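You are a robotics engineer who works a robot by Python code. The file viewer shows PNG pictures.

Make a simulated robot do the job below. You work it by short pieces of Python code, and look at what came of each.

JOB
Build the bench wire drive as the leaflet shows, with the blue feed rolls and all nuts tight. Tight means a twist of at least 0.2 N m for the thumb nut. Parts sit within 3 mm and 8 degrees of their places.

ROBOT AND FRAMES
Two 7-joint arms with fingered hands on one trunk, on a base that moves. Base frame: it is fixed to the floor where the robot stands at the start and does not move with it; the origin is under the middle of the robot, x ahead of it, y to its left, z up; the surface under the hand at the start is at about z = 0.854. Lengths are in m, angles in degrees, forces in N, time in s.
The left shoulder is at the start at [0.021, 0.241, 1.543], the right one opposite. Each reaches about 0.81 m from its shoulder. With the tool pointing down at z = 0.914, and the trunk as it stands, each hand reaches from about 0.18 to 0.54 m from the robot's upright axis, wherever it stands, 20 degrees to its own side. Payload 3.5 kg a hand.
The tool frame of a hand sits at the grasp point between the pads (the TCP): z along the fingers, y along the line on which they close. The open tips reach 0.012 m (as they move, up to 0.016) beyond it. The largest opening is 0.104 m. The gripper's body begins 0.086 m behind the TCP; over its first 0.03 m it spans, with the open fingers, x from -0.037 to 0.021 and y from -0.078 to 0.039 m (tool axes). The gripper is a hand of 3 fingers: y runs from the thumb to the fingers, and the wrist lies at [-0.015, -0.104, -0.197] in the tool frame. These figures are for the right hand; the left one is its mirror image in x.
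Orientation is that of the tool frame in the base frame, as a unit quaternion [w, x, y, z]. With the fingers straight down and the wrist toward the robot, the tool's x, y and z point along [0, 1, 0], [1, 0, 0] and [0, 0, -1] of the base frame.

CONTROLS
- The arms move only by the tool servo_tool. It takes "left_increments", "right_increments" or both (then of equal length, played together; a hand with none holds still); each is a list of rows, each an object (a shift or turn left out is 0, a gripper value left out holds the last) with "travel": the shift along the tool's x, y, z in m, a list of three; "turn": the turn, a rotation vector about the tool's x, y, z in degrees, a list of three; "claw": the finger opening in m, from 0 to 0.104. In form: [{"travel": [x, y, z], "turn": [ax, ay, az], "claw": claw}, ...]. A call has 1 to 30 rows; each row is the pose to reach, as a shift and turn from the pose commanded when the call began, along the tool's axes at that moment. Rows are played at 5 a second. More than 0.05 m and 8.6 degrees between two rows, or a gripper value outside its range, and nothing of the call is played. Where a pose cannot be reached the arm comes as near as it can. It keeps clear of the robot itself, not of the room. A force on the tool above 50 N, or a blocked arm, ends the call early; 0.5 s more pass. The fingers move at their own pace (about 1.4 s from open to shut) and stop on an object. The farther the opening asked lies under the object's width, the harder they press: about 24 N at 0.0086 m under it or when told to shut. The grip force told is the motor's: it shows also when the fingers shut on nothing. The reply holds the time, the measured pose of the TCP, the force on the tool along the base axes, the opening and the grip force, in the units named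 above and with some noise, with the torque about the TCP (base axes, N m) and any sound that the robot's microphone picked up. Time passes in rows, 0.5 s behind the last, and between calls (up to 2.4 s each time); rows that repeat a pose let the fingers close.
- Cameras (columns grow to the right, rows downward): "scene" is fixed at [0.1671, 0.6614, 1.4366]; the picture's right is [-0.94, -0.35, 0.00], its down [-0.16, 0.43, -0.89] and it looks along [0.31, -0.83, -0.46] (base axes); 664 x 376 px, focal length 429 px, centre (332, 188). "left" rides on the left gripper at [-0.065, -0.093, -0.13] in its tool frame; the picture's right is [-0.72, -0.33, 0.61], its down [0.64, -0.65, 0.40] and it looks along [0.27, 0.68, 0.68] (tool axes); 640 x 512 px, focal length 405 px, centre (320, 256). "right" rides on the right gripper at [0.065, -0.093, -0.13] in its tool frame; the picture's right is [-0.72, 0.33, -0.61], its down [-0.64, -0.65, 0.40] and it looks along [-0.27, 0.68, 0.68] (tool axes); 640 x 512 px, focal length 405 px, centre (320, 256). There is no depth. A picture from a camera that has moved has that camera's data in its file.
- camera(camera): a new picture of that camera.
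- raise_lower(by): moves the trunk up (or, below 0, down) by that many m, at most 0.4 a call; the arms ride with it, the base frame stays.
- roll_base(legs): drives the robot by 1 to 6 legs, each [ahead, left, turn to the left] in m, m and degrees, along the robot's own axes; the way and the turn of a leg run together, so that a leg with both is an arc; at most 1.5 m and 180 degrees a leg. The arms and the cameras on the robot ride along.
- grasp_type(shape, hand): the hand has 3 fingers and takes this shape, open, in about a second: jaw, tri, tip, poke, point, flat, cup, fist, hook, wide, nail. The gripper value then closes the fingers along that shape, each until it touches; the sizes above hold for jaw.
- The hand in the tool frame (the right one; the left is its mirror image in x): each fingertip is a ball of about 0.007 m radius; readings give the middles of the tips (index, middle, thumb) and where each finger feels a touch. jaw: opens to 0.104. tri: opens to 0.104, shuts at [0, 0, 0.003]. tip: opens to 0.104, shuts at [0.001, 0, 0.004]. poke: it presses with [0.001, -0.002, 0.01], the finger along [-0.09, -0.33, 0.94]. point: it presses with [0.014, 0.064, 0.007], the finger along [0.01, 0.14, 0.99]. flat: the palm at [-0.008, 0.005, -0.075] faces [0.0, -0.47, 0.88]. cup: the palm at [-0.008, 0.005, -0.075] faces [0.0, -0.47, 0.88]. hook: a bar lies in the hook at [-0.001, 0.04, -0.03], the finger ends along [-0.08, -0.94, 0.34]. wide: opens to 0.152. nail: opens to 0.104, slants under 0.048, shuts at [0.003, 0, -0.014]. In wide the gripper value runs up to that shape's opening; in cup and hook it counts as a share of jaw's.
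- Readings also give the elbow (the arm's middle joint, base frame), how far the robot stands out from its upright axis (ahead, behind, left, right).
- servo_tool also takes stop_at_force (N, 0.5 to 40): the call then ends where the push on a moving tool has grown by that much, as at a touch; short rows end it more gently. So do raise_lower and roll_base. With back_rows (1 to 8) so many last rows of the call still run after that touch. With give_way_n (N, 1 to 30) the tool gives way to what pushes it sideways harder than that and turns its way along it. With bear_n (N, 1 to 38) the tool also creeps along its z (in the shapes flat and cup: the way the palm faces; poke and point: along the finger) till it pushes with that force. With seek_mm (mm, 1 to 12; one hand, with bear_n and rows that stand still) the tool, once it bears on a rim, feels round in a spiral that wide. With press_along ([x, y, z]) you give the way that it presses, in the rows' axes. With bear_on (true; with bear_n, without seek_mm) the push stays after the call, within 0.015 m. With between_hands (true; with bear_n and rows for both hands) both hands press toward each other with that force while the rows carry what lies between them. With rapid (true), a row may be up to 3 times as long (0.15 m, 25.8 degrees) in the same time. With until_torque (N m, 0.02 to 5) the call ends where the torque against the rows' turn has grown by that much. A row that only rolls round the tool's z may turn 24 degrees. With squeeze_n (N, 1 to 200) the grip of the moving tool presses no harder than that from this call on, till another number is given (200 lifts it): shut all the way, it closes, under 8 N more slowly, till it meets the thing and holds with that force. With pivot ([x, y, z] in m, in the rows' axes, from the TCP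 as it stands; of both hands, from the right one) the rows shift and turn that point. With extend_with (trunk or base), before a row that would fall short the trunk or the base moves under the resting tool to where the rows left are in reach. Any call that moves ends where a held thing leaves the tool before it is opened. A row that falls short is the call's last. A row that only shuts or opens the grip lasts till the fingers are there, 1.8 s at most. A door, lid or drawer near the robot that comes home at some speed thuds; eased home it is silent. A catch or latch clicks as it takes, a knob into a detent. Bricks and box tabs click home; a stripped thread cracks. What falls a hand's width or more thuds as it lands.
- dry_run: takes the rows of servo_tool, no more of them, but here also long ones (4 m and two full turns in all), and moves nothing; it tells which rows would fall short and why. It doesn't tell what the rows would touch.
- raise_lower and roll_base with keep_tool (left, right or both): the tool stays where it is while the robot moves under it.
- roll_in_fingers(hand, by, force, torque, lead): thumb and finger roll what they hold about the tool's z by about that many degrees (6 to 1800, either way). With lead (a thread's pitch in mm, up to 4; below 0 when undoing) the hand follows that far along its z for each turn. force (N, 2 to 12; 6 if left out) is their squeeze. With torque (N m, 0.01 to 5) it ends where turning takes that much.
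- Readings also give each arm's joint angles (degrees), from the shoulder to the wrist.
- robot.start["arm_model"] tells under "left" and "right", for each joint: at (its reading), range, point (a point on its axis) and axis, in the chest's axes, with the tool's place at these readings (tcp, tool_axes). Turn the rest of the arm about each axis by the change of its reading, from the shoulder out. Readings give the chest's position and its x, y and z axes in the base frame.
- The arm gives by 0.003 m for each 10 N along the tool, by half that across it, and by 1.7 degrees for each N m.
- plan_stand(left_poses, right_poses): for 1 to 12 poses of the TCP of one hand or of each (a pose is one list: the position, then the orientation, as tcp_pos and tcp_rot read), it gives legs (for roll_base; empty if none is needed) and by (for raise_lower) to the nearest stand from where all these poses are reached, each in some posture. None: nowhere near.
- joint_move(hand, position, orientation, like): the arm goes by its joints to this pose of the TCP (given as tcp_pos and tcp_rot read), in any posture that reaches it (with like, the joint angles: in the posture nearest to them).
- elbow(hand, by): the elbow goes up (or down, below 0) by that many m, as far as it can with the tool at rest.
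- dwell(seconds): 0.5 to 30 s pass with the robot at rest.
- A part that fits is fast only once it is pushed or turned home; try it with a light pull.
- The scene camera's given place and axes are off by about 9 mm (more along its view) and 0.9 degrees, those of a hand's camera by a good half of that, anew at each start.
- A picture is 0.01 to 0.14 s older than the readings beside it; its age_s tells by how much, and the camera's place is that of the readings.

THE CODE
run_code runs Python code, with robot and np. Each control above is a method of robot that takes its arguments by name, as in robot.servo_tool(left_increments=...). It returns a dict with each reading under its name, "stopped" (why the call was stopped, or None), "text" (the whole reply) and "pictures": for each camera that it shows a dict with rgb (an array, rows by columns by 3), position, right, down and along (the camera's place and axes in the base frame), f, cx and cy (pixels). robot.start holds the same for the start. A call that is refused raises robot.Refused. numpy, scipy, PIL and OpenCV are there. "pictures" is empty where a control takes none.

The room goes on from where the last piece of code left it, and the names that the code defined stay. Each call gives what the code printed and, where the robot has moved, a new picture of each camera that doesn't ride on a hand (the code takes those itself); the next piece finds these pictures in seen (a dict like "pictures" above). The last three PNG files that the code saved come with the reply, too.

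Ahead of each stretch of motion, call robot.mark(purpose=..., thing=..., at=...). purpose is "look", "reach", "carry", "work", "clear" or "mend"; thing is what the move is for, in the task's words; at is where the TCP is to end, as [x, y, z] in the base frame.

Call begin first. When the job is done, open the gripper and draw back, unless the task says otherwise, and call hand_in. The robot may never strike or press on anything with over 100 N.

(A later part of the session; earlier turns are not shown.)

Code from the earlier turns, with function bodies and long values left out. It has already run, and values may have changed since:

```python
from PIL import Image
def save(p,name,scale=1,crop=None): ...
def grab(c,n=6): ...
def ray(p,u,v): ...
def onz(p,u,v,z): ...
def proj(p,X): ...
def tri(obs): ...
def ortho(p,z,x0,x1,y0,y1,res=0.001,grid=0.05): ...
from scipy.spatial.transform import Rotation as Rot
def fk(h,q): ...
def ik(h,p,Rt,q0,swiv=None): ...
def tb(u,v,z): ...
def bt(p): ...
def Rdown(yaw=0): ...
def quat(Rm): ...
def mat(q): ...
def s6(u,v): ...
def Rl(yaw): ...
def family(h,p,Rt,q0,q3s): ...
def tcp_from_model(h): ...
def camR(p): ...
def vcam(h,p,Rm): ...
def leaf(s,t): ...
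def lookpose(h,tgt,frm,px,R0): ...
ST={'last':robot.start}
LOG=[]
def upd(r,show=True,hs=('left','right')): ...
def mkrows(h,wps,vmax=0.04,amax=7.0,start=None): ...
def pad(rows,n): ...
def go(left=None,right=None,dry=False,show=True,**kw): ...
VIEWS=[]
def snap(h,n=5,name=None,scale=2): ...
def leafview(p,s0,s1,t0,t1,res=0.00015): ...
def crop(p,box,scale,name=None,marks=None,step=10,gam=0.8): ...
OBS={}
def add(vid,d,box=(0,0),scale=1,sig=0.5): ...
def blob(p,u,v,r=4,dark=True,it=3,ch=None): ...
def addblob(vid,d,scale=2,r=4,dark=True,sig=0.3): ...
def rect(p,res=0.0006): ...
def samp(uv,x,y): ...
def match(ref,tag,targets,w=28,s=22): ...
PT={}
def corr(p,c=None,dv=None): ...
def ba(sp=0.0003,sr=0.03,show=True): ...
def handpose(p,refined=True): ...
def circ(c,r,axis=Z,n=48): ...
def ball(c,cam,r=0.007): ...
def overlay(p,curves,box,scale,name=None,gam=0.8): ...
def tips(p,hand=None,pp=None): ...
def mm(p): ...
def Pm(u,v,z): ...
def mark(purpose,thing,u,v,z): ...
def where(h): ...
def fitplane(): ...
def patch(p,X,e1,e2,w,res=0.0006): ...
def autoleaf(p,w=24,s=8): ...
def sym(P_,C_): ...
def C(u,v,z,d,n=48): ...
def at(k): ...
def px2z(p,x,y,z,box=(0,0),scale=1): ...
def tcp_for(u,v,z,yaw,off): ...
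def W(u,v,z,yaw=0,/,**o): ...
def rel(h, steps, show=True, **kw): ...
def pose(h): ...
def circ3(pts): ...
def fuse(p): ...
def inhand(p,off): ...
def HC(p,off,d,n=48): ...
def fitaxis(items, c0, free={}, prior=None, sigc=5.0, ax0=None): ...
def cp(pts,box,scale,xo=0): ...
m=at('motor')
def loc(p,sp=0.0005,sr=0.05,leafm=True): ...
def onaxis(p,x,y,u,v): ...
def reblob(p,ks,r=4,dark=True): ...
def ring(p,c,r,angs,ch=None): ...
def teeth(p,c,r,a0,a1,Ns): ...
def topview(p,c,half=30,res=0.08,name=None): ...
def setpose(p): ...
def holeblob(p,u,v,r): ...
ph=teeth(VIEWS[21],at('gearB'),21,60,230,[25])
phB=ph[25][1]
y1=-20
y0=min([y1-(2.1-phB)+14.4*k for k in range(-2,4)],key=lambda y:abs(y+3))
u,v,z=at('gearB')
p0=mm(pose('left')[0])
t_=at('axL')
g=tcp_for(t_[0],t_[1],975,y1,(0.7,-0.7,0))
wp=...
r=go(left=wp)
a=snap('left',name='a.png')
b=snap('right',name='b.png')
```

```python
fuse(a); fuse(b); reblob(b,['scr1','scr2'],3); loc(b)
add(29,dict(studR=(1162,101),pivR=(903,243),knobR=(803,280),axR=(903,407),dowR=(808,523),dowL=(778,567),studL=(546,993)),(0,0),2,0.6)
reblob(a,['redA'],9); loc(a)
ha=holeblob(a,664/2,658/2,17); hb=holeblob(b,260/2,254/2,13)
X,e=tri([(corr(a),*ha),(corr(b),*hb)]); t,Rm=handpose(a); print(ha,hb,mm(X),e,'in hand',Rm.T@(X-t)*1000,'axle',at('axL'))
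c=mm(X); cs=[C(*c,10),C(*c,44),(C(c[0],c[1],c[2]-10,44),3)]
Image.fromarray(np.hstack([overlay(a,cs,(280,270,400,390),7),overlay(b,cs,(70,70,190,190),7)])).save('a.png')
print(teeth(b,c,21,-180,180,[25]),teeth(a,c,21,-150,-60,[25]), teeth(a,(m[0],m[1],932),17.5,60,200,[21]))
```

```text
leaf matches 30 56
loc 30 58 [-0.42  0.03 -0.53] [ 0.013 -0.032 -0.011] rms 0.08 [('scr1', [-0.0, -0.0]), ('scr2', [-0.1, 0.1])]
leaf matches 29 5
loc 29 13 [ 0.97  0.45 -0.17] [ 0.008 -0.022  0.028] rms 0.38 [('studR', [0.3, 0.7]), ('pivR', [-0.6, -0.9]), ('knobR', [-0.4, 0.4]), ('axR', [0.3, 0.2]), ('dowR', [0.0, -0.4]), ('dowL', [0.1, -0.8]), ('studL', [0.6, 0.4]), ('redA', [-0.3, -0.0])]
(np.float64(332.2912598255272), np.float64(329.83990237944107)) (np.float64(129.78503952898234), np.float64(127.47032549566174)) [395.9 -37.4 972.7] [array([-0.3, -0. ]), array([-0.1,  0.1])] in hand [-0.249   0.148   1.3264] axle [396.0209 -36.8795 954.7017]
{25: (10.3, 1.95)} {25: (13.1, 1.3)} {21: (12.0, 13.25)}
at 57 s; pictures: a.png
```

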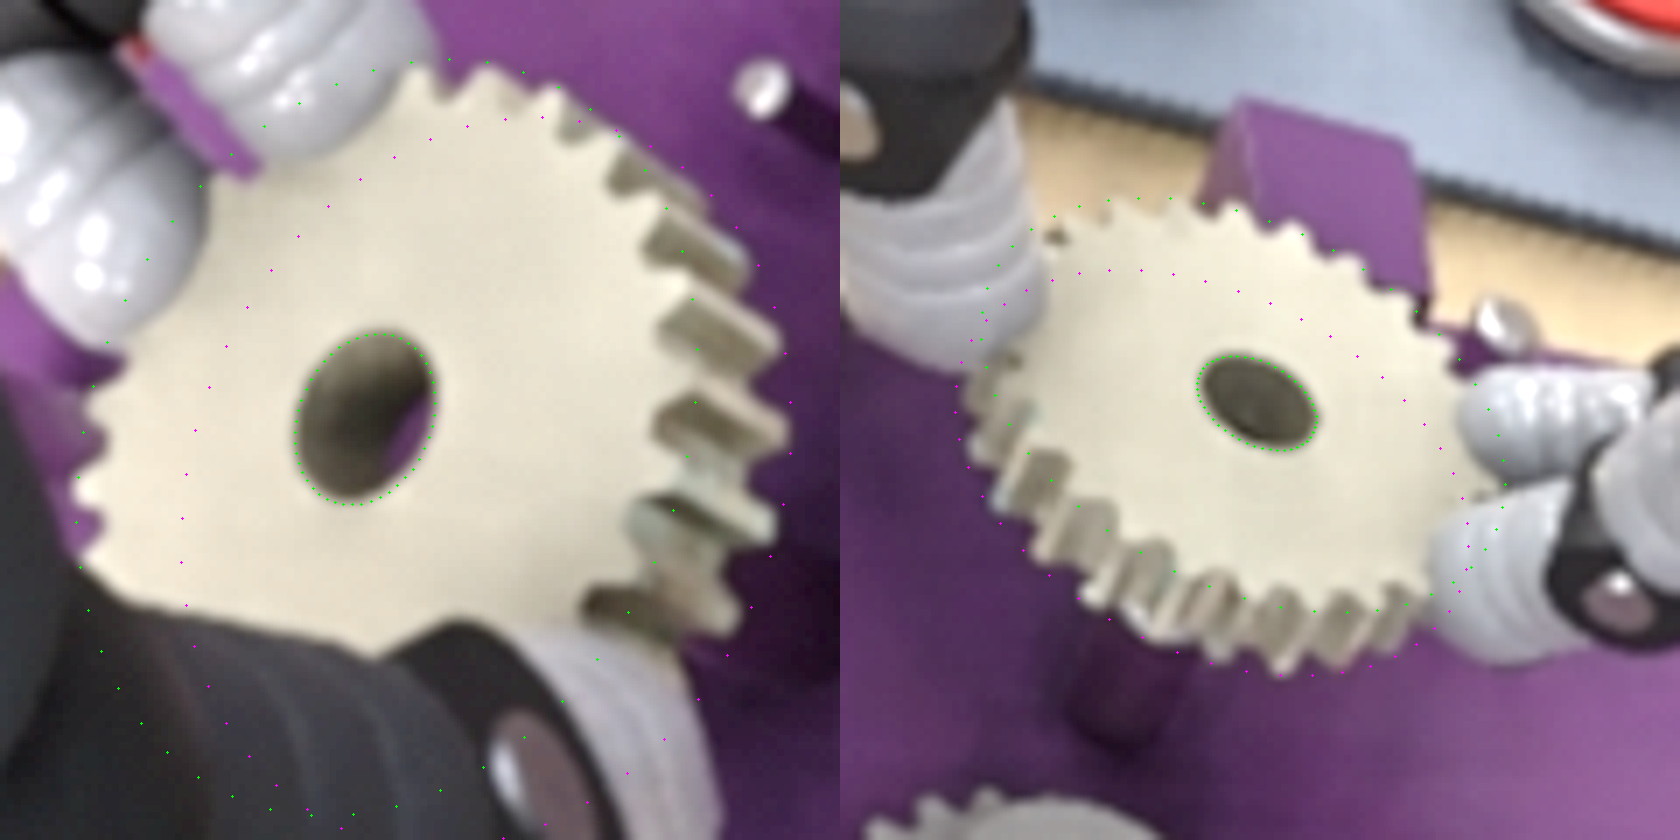

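```python
mark('work','second white gear onto the left axle',396,-37,934)
r=rel('left',[(0.1,0.5,-4,None,1),(0.1,0.5,-8,None,2)]+[(0.1,0.5,-8-4*i,None,2) for i in range(1,10)],stop_at_force=4)
where('left'); b=snap('right'); fuse(b); reblob(b,['scr1','scr2'],3); loc(b); t_=at('axL')
overlay(b,[C(t_[0],t_[1],932.3,44),(C(t_[0],t_[1],922.3,44),3)],(40,100,190,240),7,'a.png');
```

```text
t 60.0 stopped: stopped in row 11 (left hand): the force on the tool changed by as much as was asked; the commanded pose now lies on the row's line, as far along as the tool got
  left [ 0.3962 -0.0362  0.9333] yaw -18.1 z [-0.001  0.001 -1.   ] F [ 0.4 -0.4  0.6] M [-0.01, 0.0, 0.03] open 0.0321 grip 10.7 q [38.2, 11.8, -72.5, 101.6, 6.8, -80.2, 57.9] elb [0.218 0.272 1.1  ]
  extra {'left_touch': [[-0.0045, 0.0194, 0.0036], [0.0093, 0.0179, 0.0032], [-0.0011, -0.0197, 0.0039]], "left joints allow a turn about the tool's z of": [150.0, -50.0], 'stopped in row 11 (left hand)': "the force on the tool changed by as much as was asked; the commanded pose now lies on the row's line, as far along as the tool got"}
left at [396.4 -36.2 933.4] yaw -18.12 z [-0.0002  0.0017 -1.    ] tips [[-5.8, 22.8, 4.0], [10.9, 23.4, 3.4], [-0.5, -24.7, 2.5]]
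view 31 right
leaf matches 31 56
loc 31 58 [-0.41  0.02 -0.49] [ 0.014 -0.031 -0.009] rms 0.08 [('scr1', [0.0, -0.0]), ('scr2', [-0.2, 0.1])]
at 60 s; pictures: scene, a.png
```

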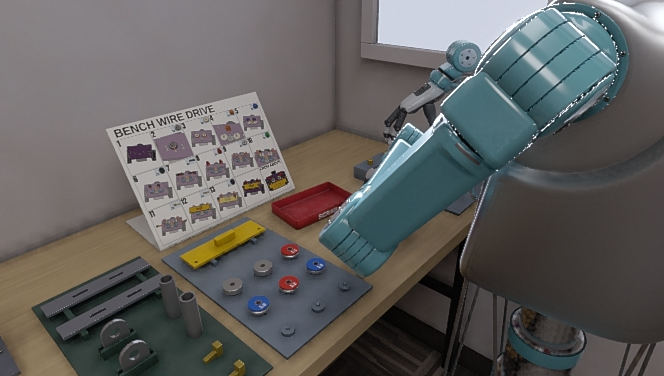

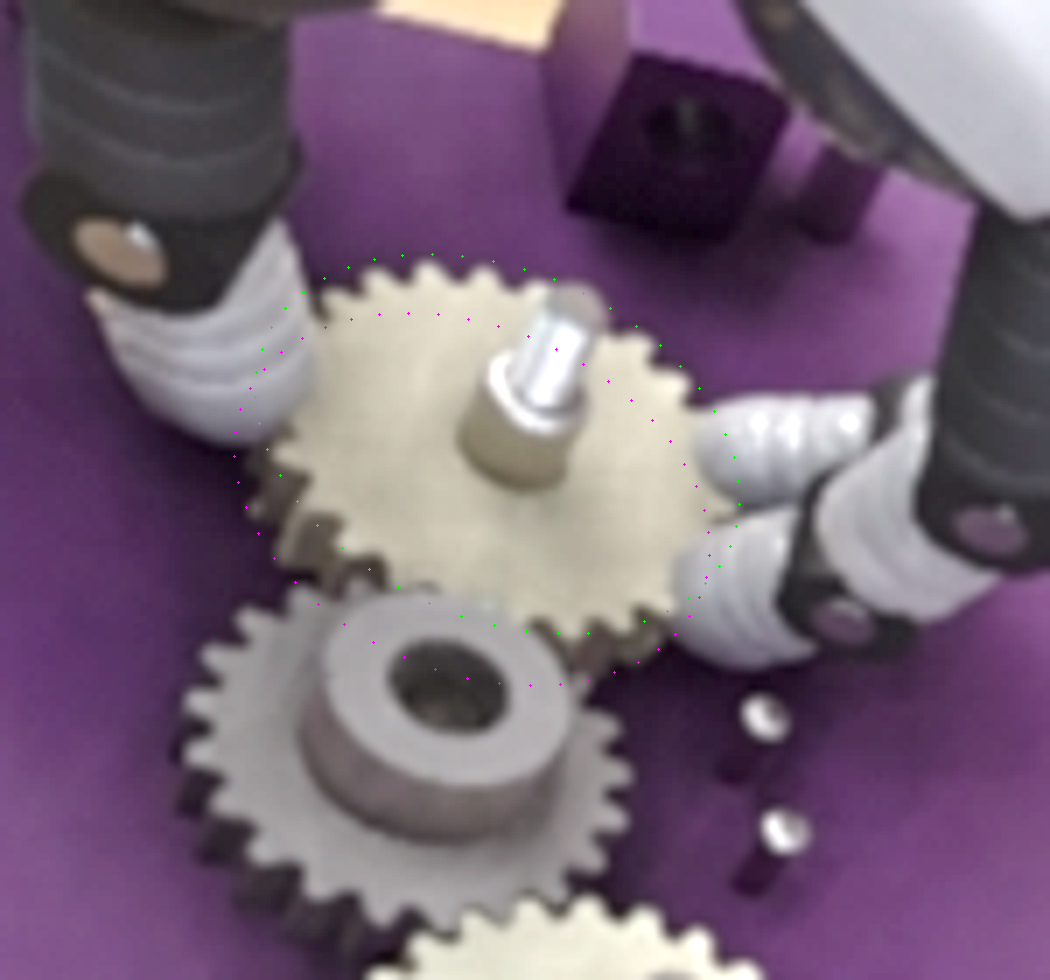

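```python
mark('clear','second white gear',420,75,1040)
r=rel('left',[(0,0,0,0.050),(0,0,2),(0,0,12),(0,0,35)],show=False)
r=go(left=[W(400,-30,1010,-22,claw=0.056),W(420,75,1040,-48,v=0.03)])
where('left'); a=snap('left',name='a.png'); b=snap('right',name='b.png')
for nm,p,px,z in [('nut4',0,s6(725,264),881),('knA',0,s6(660,200),900),('knB',0,s6(875,284),900),('nut3',0,s6(769,373),881),('capB',0,s6(715,337),872),('or',0,s6(655,268),888),('armB',0,s6(497,175),894.5),('tubeB',0,s6(393,133),904.8)]:
    print(nm,px2z(VIEWS[p],*px,z))
```

```text
t 64.0 stopped: None
  left [0.4188 0.0744 1.0392] yaw -48.2 z [-0.003 -0.007 -1.   ] F [-0.3  0.5  0. ] M [-0.01, 0.0, 0.02] open 0.0557 grip 0.1 q [48.5, 37.3, -58.9, 117.5, 48.4, -69.9, 19.1] elb [0.232 0.401 1.176]
  extra {"left joints allow a turn about the tool's z of": [190.0, -70.0]}
left at [ 419.2   74.3 1039.3] yaw -48.21 z [-0.003  -0.0064 -1.    ] tips [[-5.9, 34.5, 3.1], [10.9, 34.3, 4.4], [0.1, -35.7, 2.9]]
view 32 left
view 33 right
nut4 [ 430.3 -397.8  881. ]
knA [ 473.9 -407.1  900. ]
knB [ 348.3 -386.8  900. ]
nut3 [ 359.7 -308.2  881. ]
capB [ 403.6 -340.5  872. ]
or [ 448.  -358.7  888. ]
armB [ 560.6 -392.1  894.5]
tubeB [ 620.9 -383.6  904.8]
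at 64 s; pictures: scene, a.png, b.png
```

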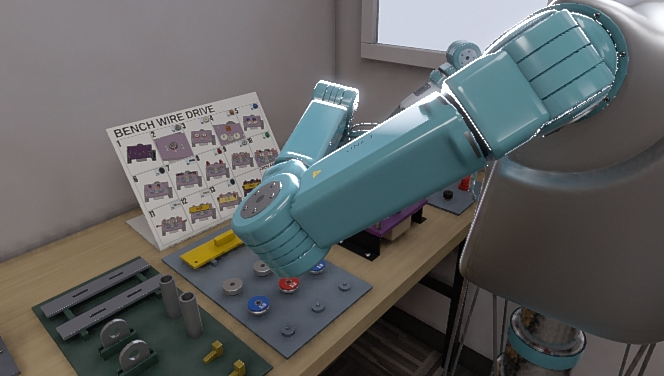

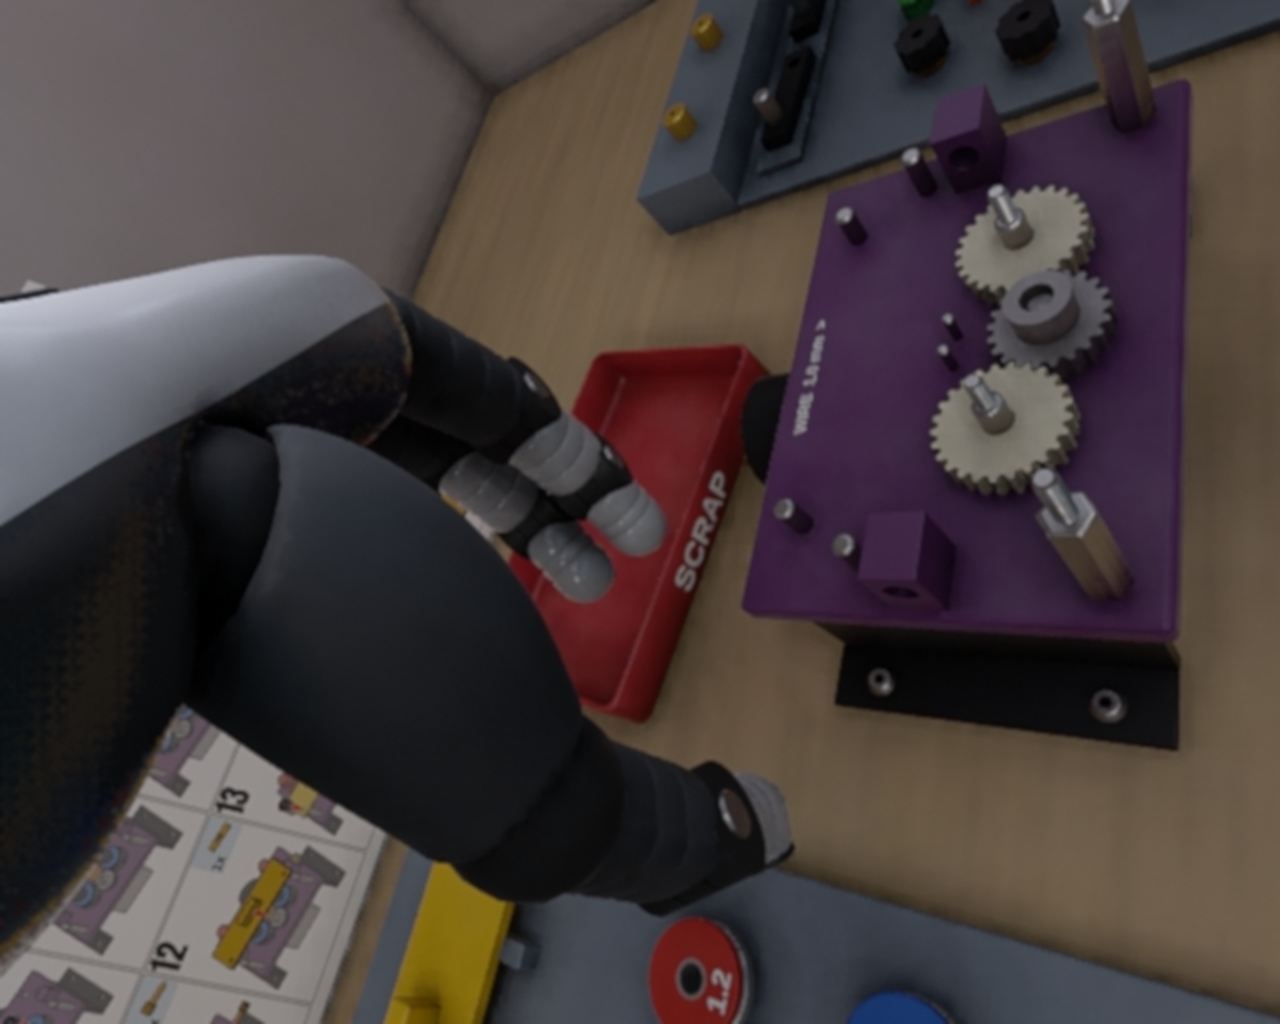

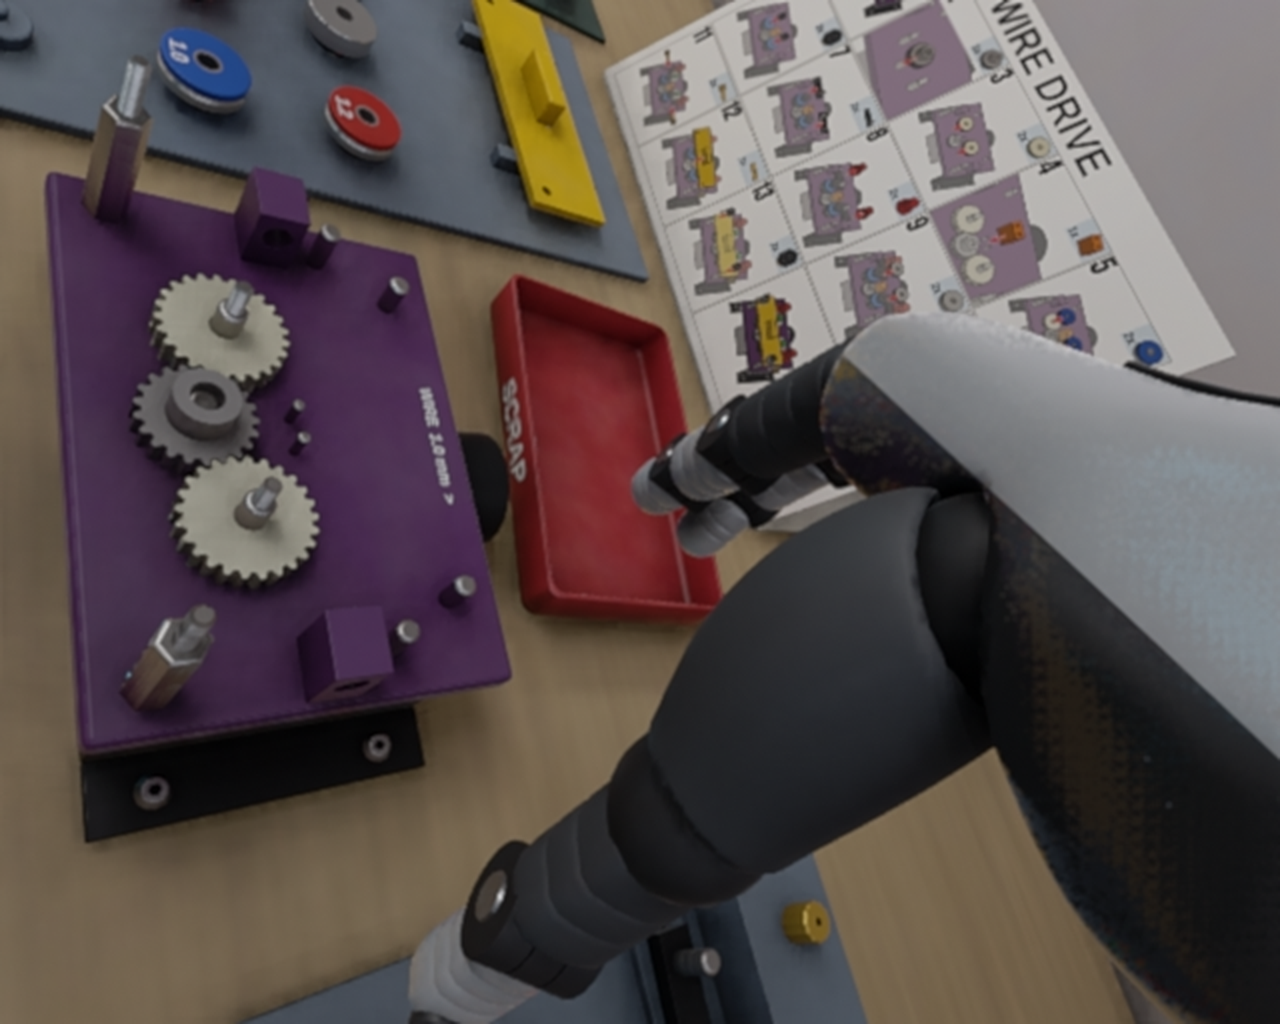

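```python
fuse(a); autoleaf(a)
overlay(a,[PT[k] for k in PT if not k.startswith('lf')],(380,0,600,200),6,'a.png')
overlay(a,[PT[k] for k in PT if not k.startswith('lf')],(380,170,600,380),6,'b.png')
def chest(rd=None):
    rd=rd or ST['last']; Cx=np.array(rd['chest axes']).T; u_,s_,vt_=np.linalg.svd(Cx); return np.array(rd['chest position']),u_@vt_
def jac(h,q):
    p,Rm,_=fk(h,q); J=np.zeros((6,7))
    for i in range(7):
        d=np.array(q,float); d[i]+=0.01; p2,R2,_=fk(h,d); J[:3,i]=(p2-p)/0.01; J[3:,i]=Rot.from_matrix(R2@Rm.T).as_rotvec()/0.01
    return J
def simpath(h,q,wps,Wt=None):
    c,Cx=chest(); q=np.array(q,float); out=[]; Wi=np.diag(Wt if Wt is not None else np.ones(7))
    for w in wps:
        pt,Rt=Cx.T@(w[0]-c),Cx.T@w[1]
        for n in range(20,0,-1):
            p,Rm,pts=fk(h,q); e=np.r_[pt-p,Rot.from_matrix(Rt@Rm.T).as_rotvec()]/n; J=jac(h,q); q=q+Wi@J.T@np.linalg.solve(J@Wi@J.T,e)
        out.append((q.round(1),mm(Cx@fk(h,q)[2][3]+c)))
    return out
seq=[(np.array(l['left_tcp_pos']),mat(l['left_tcp_rot']),l['left_joint angles']) for l in LOG if 'left_tcp_pos' in l]
for i in range(4,len(seq)-1):
    if np.linalg.norm(seq[i][0]-seq[i+1][0])>0.1: print(seq[i][2],'->',seq[i+1][2],'sim',simpath('left',seq[i][2],[seq[i+1]])[0][0])
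print(simpath('right',ST['last']['right_joint angles'],[W(445,-350,985,0),W(445,-355,885,0),W(350,-387,900,0)]))
```

```text
leaf matches 32 6
[9.1, 39.2, -34.9, 137.2, 17.9, -81.7, 33.3] -> [1.5, 36.4, -39.3, 121.1, 7.9, -62.5, 32.1] sim [  1.4  36.8 -39.5 121.    7.9 -62.2  32.5]
[1.5, 36.5, -39.2, 121.5, 8.0, -62.8, 32.1] -> [32.0, 3.4, -60.1, 106.2, 7.3, -86.3, 35.5] sim [ 25.7  -0.4 -54.1 106.2   2.2 -86.9  27.9]
[30.7, 3.3, -59.6, 104.3, 6.5, -83.9, 34.5] -> [-1.6, 50.5, -32.0, 129.4, 13.5, -63.9, 44.2] sim [  1.1  53.5 -36.1 129.5  13.1 -62.7  48.1]
[-4.7, 43.0, -33.1, 120.7, 2.8, -61.5, 49.0] -> [42.0, -1.7, -71.8, 94.4, 6.6, -86.5, 56.8] sim [ 27.   -8.6 -56.7  94.9  -7.5 -86.4  39.2]
[43.1, -1.5, -74.0, 93.5, 6.8, -86.1, 60.5] -> [13.5, 71.8, -55.7, 122.4, 10.8, -45.3, 67.1] sim [ 20.5  73.3 -64.1 122.4   9.5 -44.5  70.9]
[11.8, 68.7, -56.0, 117.4, 7.7, -42.8, 67.8] -> [41.7, 12.0, -70.9, 107.3, 11.2, -86.0, 56.0] sim [ 38.4  11.2 -67.5 107.8   9.  -86.8  52.5]
[40.0, 11.6, -70.3, 106.6, 9.1, -86.3, 56.6] -> [48.5, 37.3, -58.9, 117.5, 48.4, -69.9, 19.1] sim [ 50.   38.3 -60.7 117.9  48.9 -68.8  20.2]
[(array([  6.2,  42.3,  -5.7, 113.9,  32. , -72.5,  20.8]), array([  79. , -442.5, 1119.1])), (array([  2.7,  36.7,  -9.9,  99.2,  26.5, -55.9,  16.1]), array([  65.1, -417.7, 1097. ])), (array([-22. ,  44.4,   3.9, 115.3,  30.3, -51.1,  19. ]), array([ -26.8, -453.9, 1135.1]))]
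at 64 s; pictures: a.png, b.png
```

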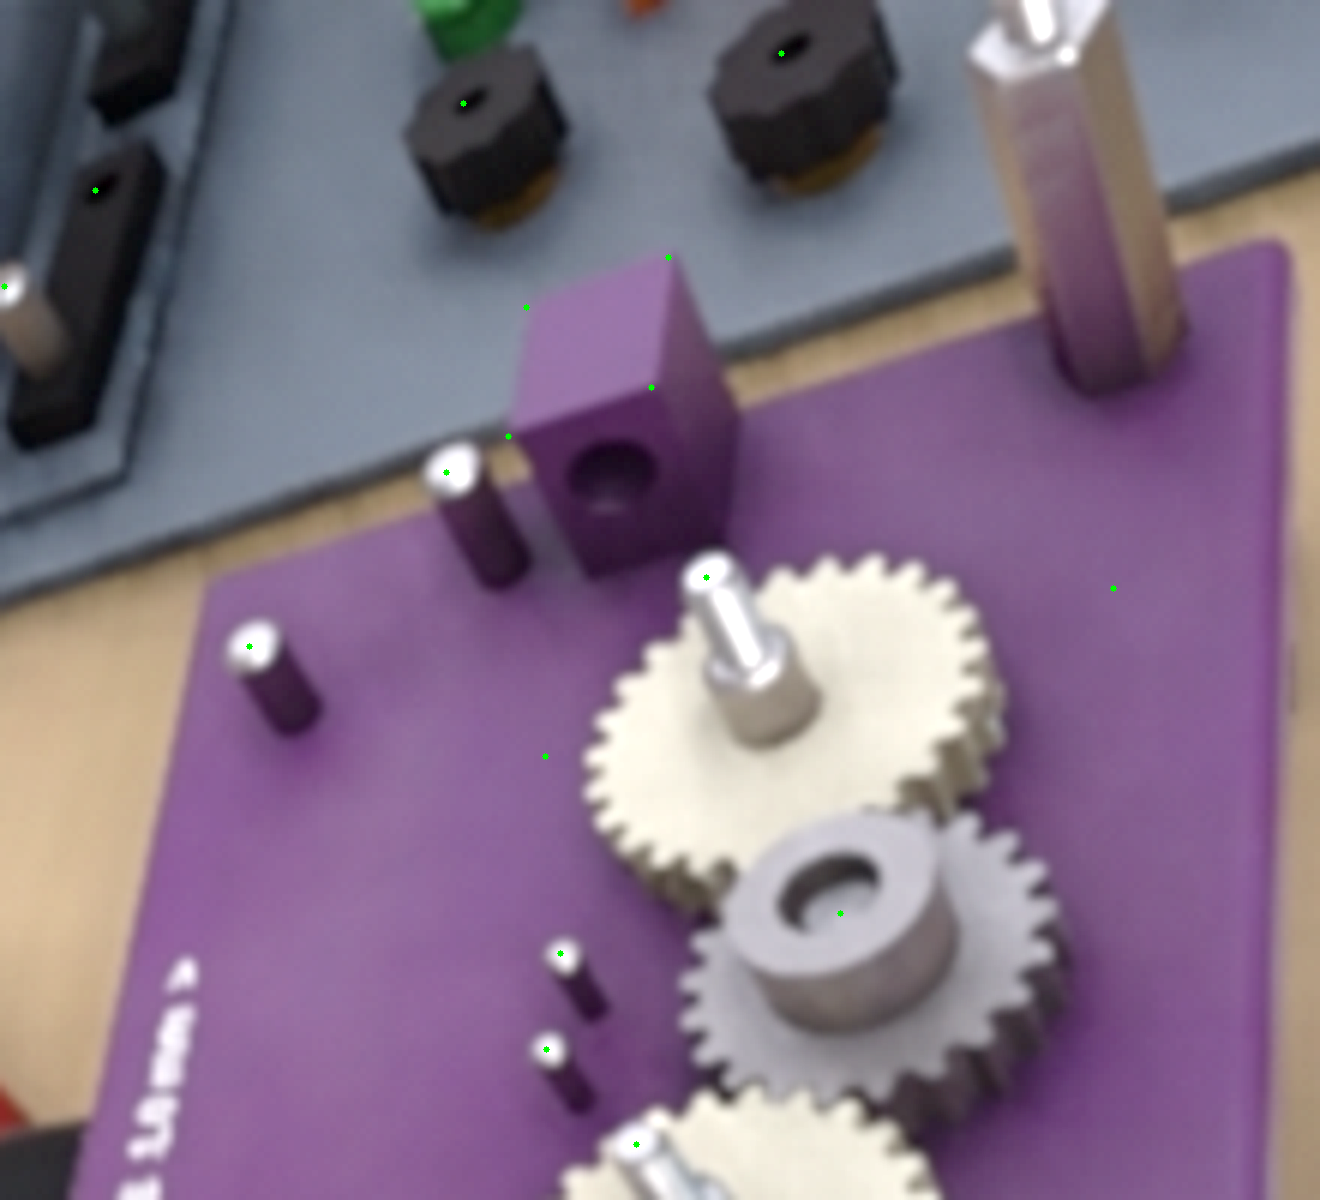

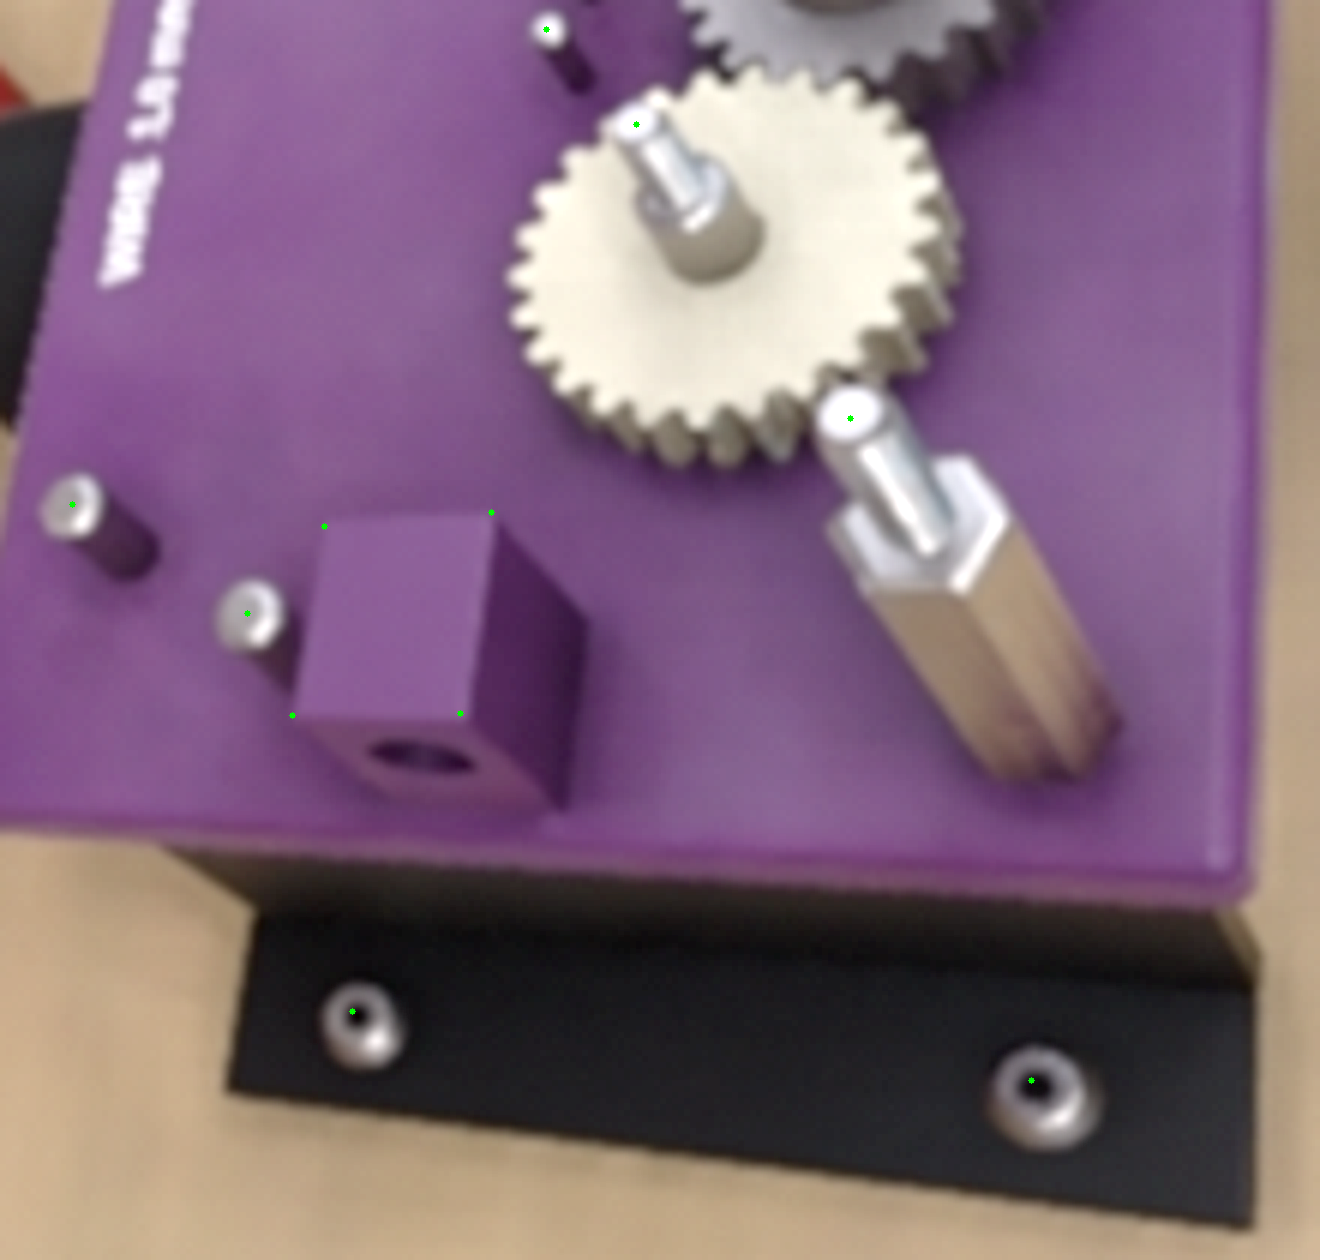

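```python
add(32,dict(knobR=(254,645),pivR=(452,469),axR=(708,573),dowR=(563,954),dowL=(549,1049),nut1=(472,99),nut2=(791,47),armAhole=(102,188),armApin=(9,283),bR2=(515,433),bR1=(657,386),bR4=(673,253)),(380,0),6,0.4)
add(32,dict(axL=(637,124),knobL=(72,505),pivL=(250,614),studL=(851,415),scr4=(356,1014),scr3=(1036,1085),bL1=(464,717),bL2=(296,714),bL3=(328,522),bL4=(495,511)),(380,170),6,0.4)
reblob(a,['redA'],9); add(32,dict(tubeA=(677,112),tubeB=(705,23)),(0,0),2,0.5)
for k in [k for k in OBS if k[0] in (10,14,15,16,17,18,19,20,22,25,26,28,30,31,23)]: OBS.pop(k)
ba(sp=0.0005,sr=0.04,show=False)
print({k:at(k).round(1).tolist() for k in PT if not k.startswith('lf')})
mark('reach','orange guide block',448,-359,885)
r=go(right=[W(435,-290,1020,20,claw=0.04),W(446,-356,975,0,v=0.03)])
where('right'); print(r['stands out']); b=snap('right',name='a.png')
```

```text
left [-1.52  4.77  7.42] [0.135 0.055 0.473] +- [0.77 0.73 0.99] [0.042 0.046 0.037]
right [ 6.42 -0.76 -0.6 ] [ 0.118 -0.032 -0.024] +- [0.89 0.76 0.98] [0.054 0.049 0.046]
scene [ 6.67 -2.48 -7.54] [-0.344 -0.405  0.569] +- [1.49 1.78 1.12] [0.08  0.085 0.069]
cost 115.16450652895635 993
{'armApin': [560.9, -299.3, 895.0], 'axL': [396.3, -36.7, 954.9], 'axR': [395.3, -108.7, 954.9], 'bL1': [409.3, 23.3, 948.6], 'bL2': [426.6, 23.4, 948.6], 'bL3': [426.1, 2.3, 948.7], 'bL4': [408.7, 1.9, 948.6], 'bR1': [406.7, -147.8, 948.5], 'bR2': [423.8, -147.8, 948.6], 'bR3': [424.0, -169.6, 948.5], 'bR4': [406.5, -169.0, 948.4], 'blueA': [424.6, 155.7, 879.4], 'blueB': [426.6, 311.7, 879.5], 'dowL': [416.3, -66.4, 932.5], 'dowR': [416.1, -79.6, 932.4], 'gearA': [345.7, 234.7, 877.5], 'gearB': [346.6, 312.7, 877.4], 'gholeL': [626.4, 315.1, 877.4], 'gholeR': [624.1, 143.3, 877.3], 'grayA': [505.4, 232.6, 879.5], 'grayB':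 [506.4, 310.8, 879.5], 'knobL': [465.3, -7.6, 936.2], 'knobR': [463.3, -139.5, 936.2], 'motor': [383.8, -72.6, 938.6], 'nut1': [475.4, -313.3, 881.5], 'pinion': [344.7, 156.7, 889.1], 'pivL': [438.0, 8.7, 940.2], 'pivR': [435.8, -154.8, 940.2], 'redA': [504.5, 154.8, 879.3], 'redB': [425.6, 233.6, 879.4], 'scr1': [374.4, -178.4, 862.7], 'scr2': [455.0, -178.9, 858.4], 'studL': [365.7, 13.5, 986.9], 'studR': [363.4, -158.3, 987.1], 'scr3': [378.1, 33.2, 858.5], 'scr4': [458.1, 32.2, 858.4], 'armAhole': [560.3, -346.2, 875.3], 'capA': [486.7, -364.0, 872.8], 'capB': [408.5, -350.1, 866.6], 'nut2': [420.2, -291.3, 881.4], 'nut3': [358.5, -304.8, 882.9], 'tubeA': [621.7, -304.6, 905.5], 'tubeB': [583.5, -327.7, 934.1]}
t 65.9 stopped: None
  right [ 0.445  -0.3557  0.9746] yaw 0.1 z [-0.004  0.005 -1.   ] F [-0.5  0.6 -0.2] M [0.04, 0.02, 0.0] open 0.0385 grip 0.2 q [5.4, 43.0, -5.7, 111.8, 33.0, -69.6, 19.8] elb [ 0.076 -0.445  1.123]
  extra {"right joints allow a turn about the tool's z of": [210.0, -190.0]}
right at [ 445.1 -355.5  975. ] yaw 0.20 z [-0.0017  0.0061 -1.    ] tips [[5.9, 25.1, 3.2], [-10.7, 26.6, 4.5], [0.2, -25.8, 2.3]]
[0.508, 0.24, 0.475, 0.518]
view 34 right
at 66 s; pictures: scene, a.png
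```

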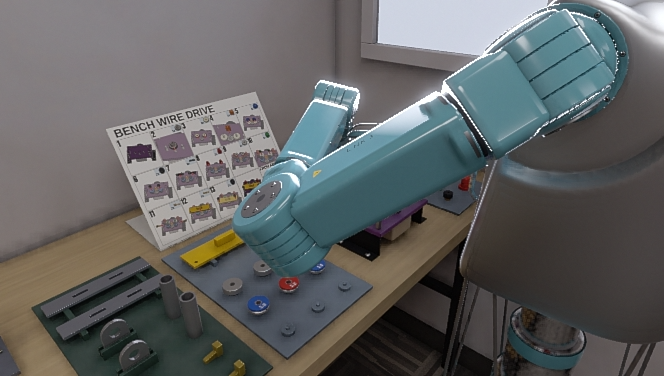

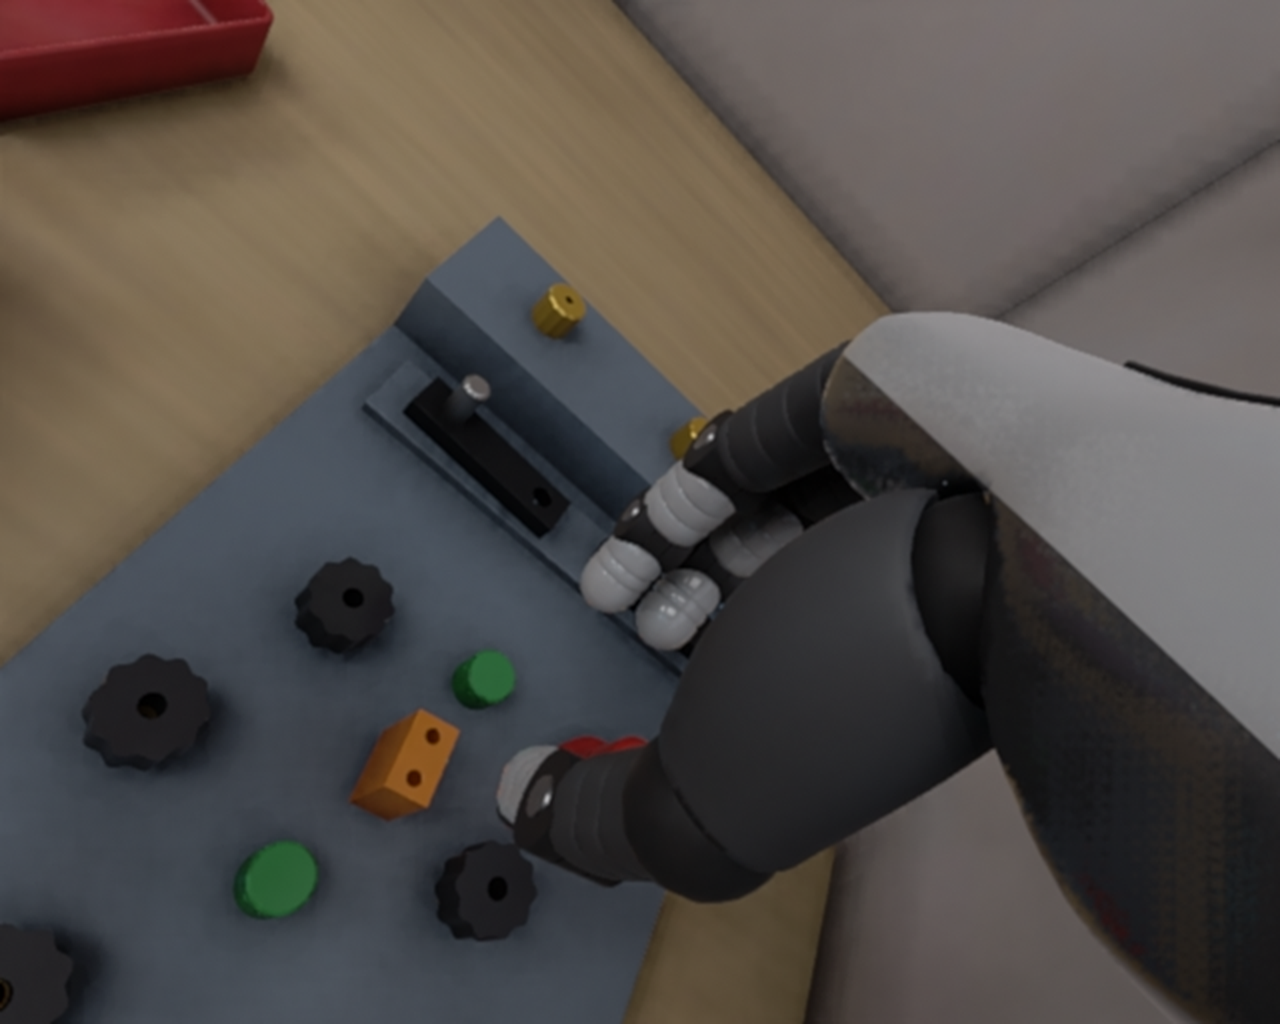

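```python
fuse(b)
overlay(b,[PT[k] for k in PT if not k.startswith('lf')],(100,270,290,480),6,'a.png',gam=0.6)
overlay(b,[PT[k] for k in PT if not k.startswith('lf')],(170,100,370,290),6,'b.png',gam=0.6)
A=crop(VIEWS[24],(520,0,640,60),8,gam=0.7);B=crop(VIEWS[2],(120,460,240,512),8,gam=0.7)
Image.fromarray(np.vstack([A,B])).save('c.png')
```

```text
at 66 s; pictures: a.png, b.png, c.png
```

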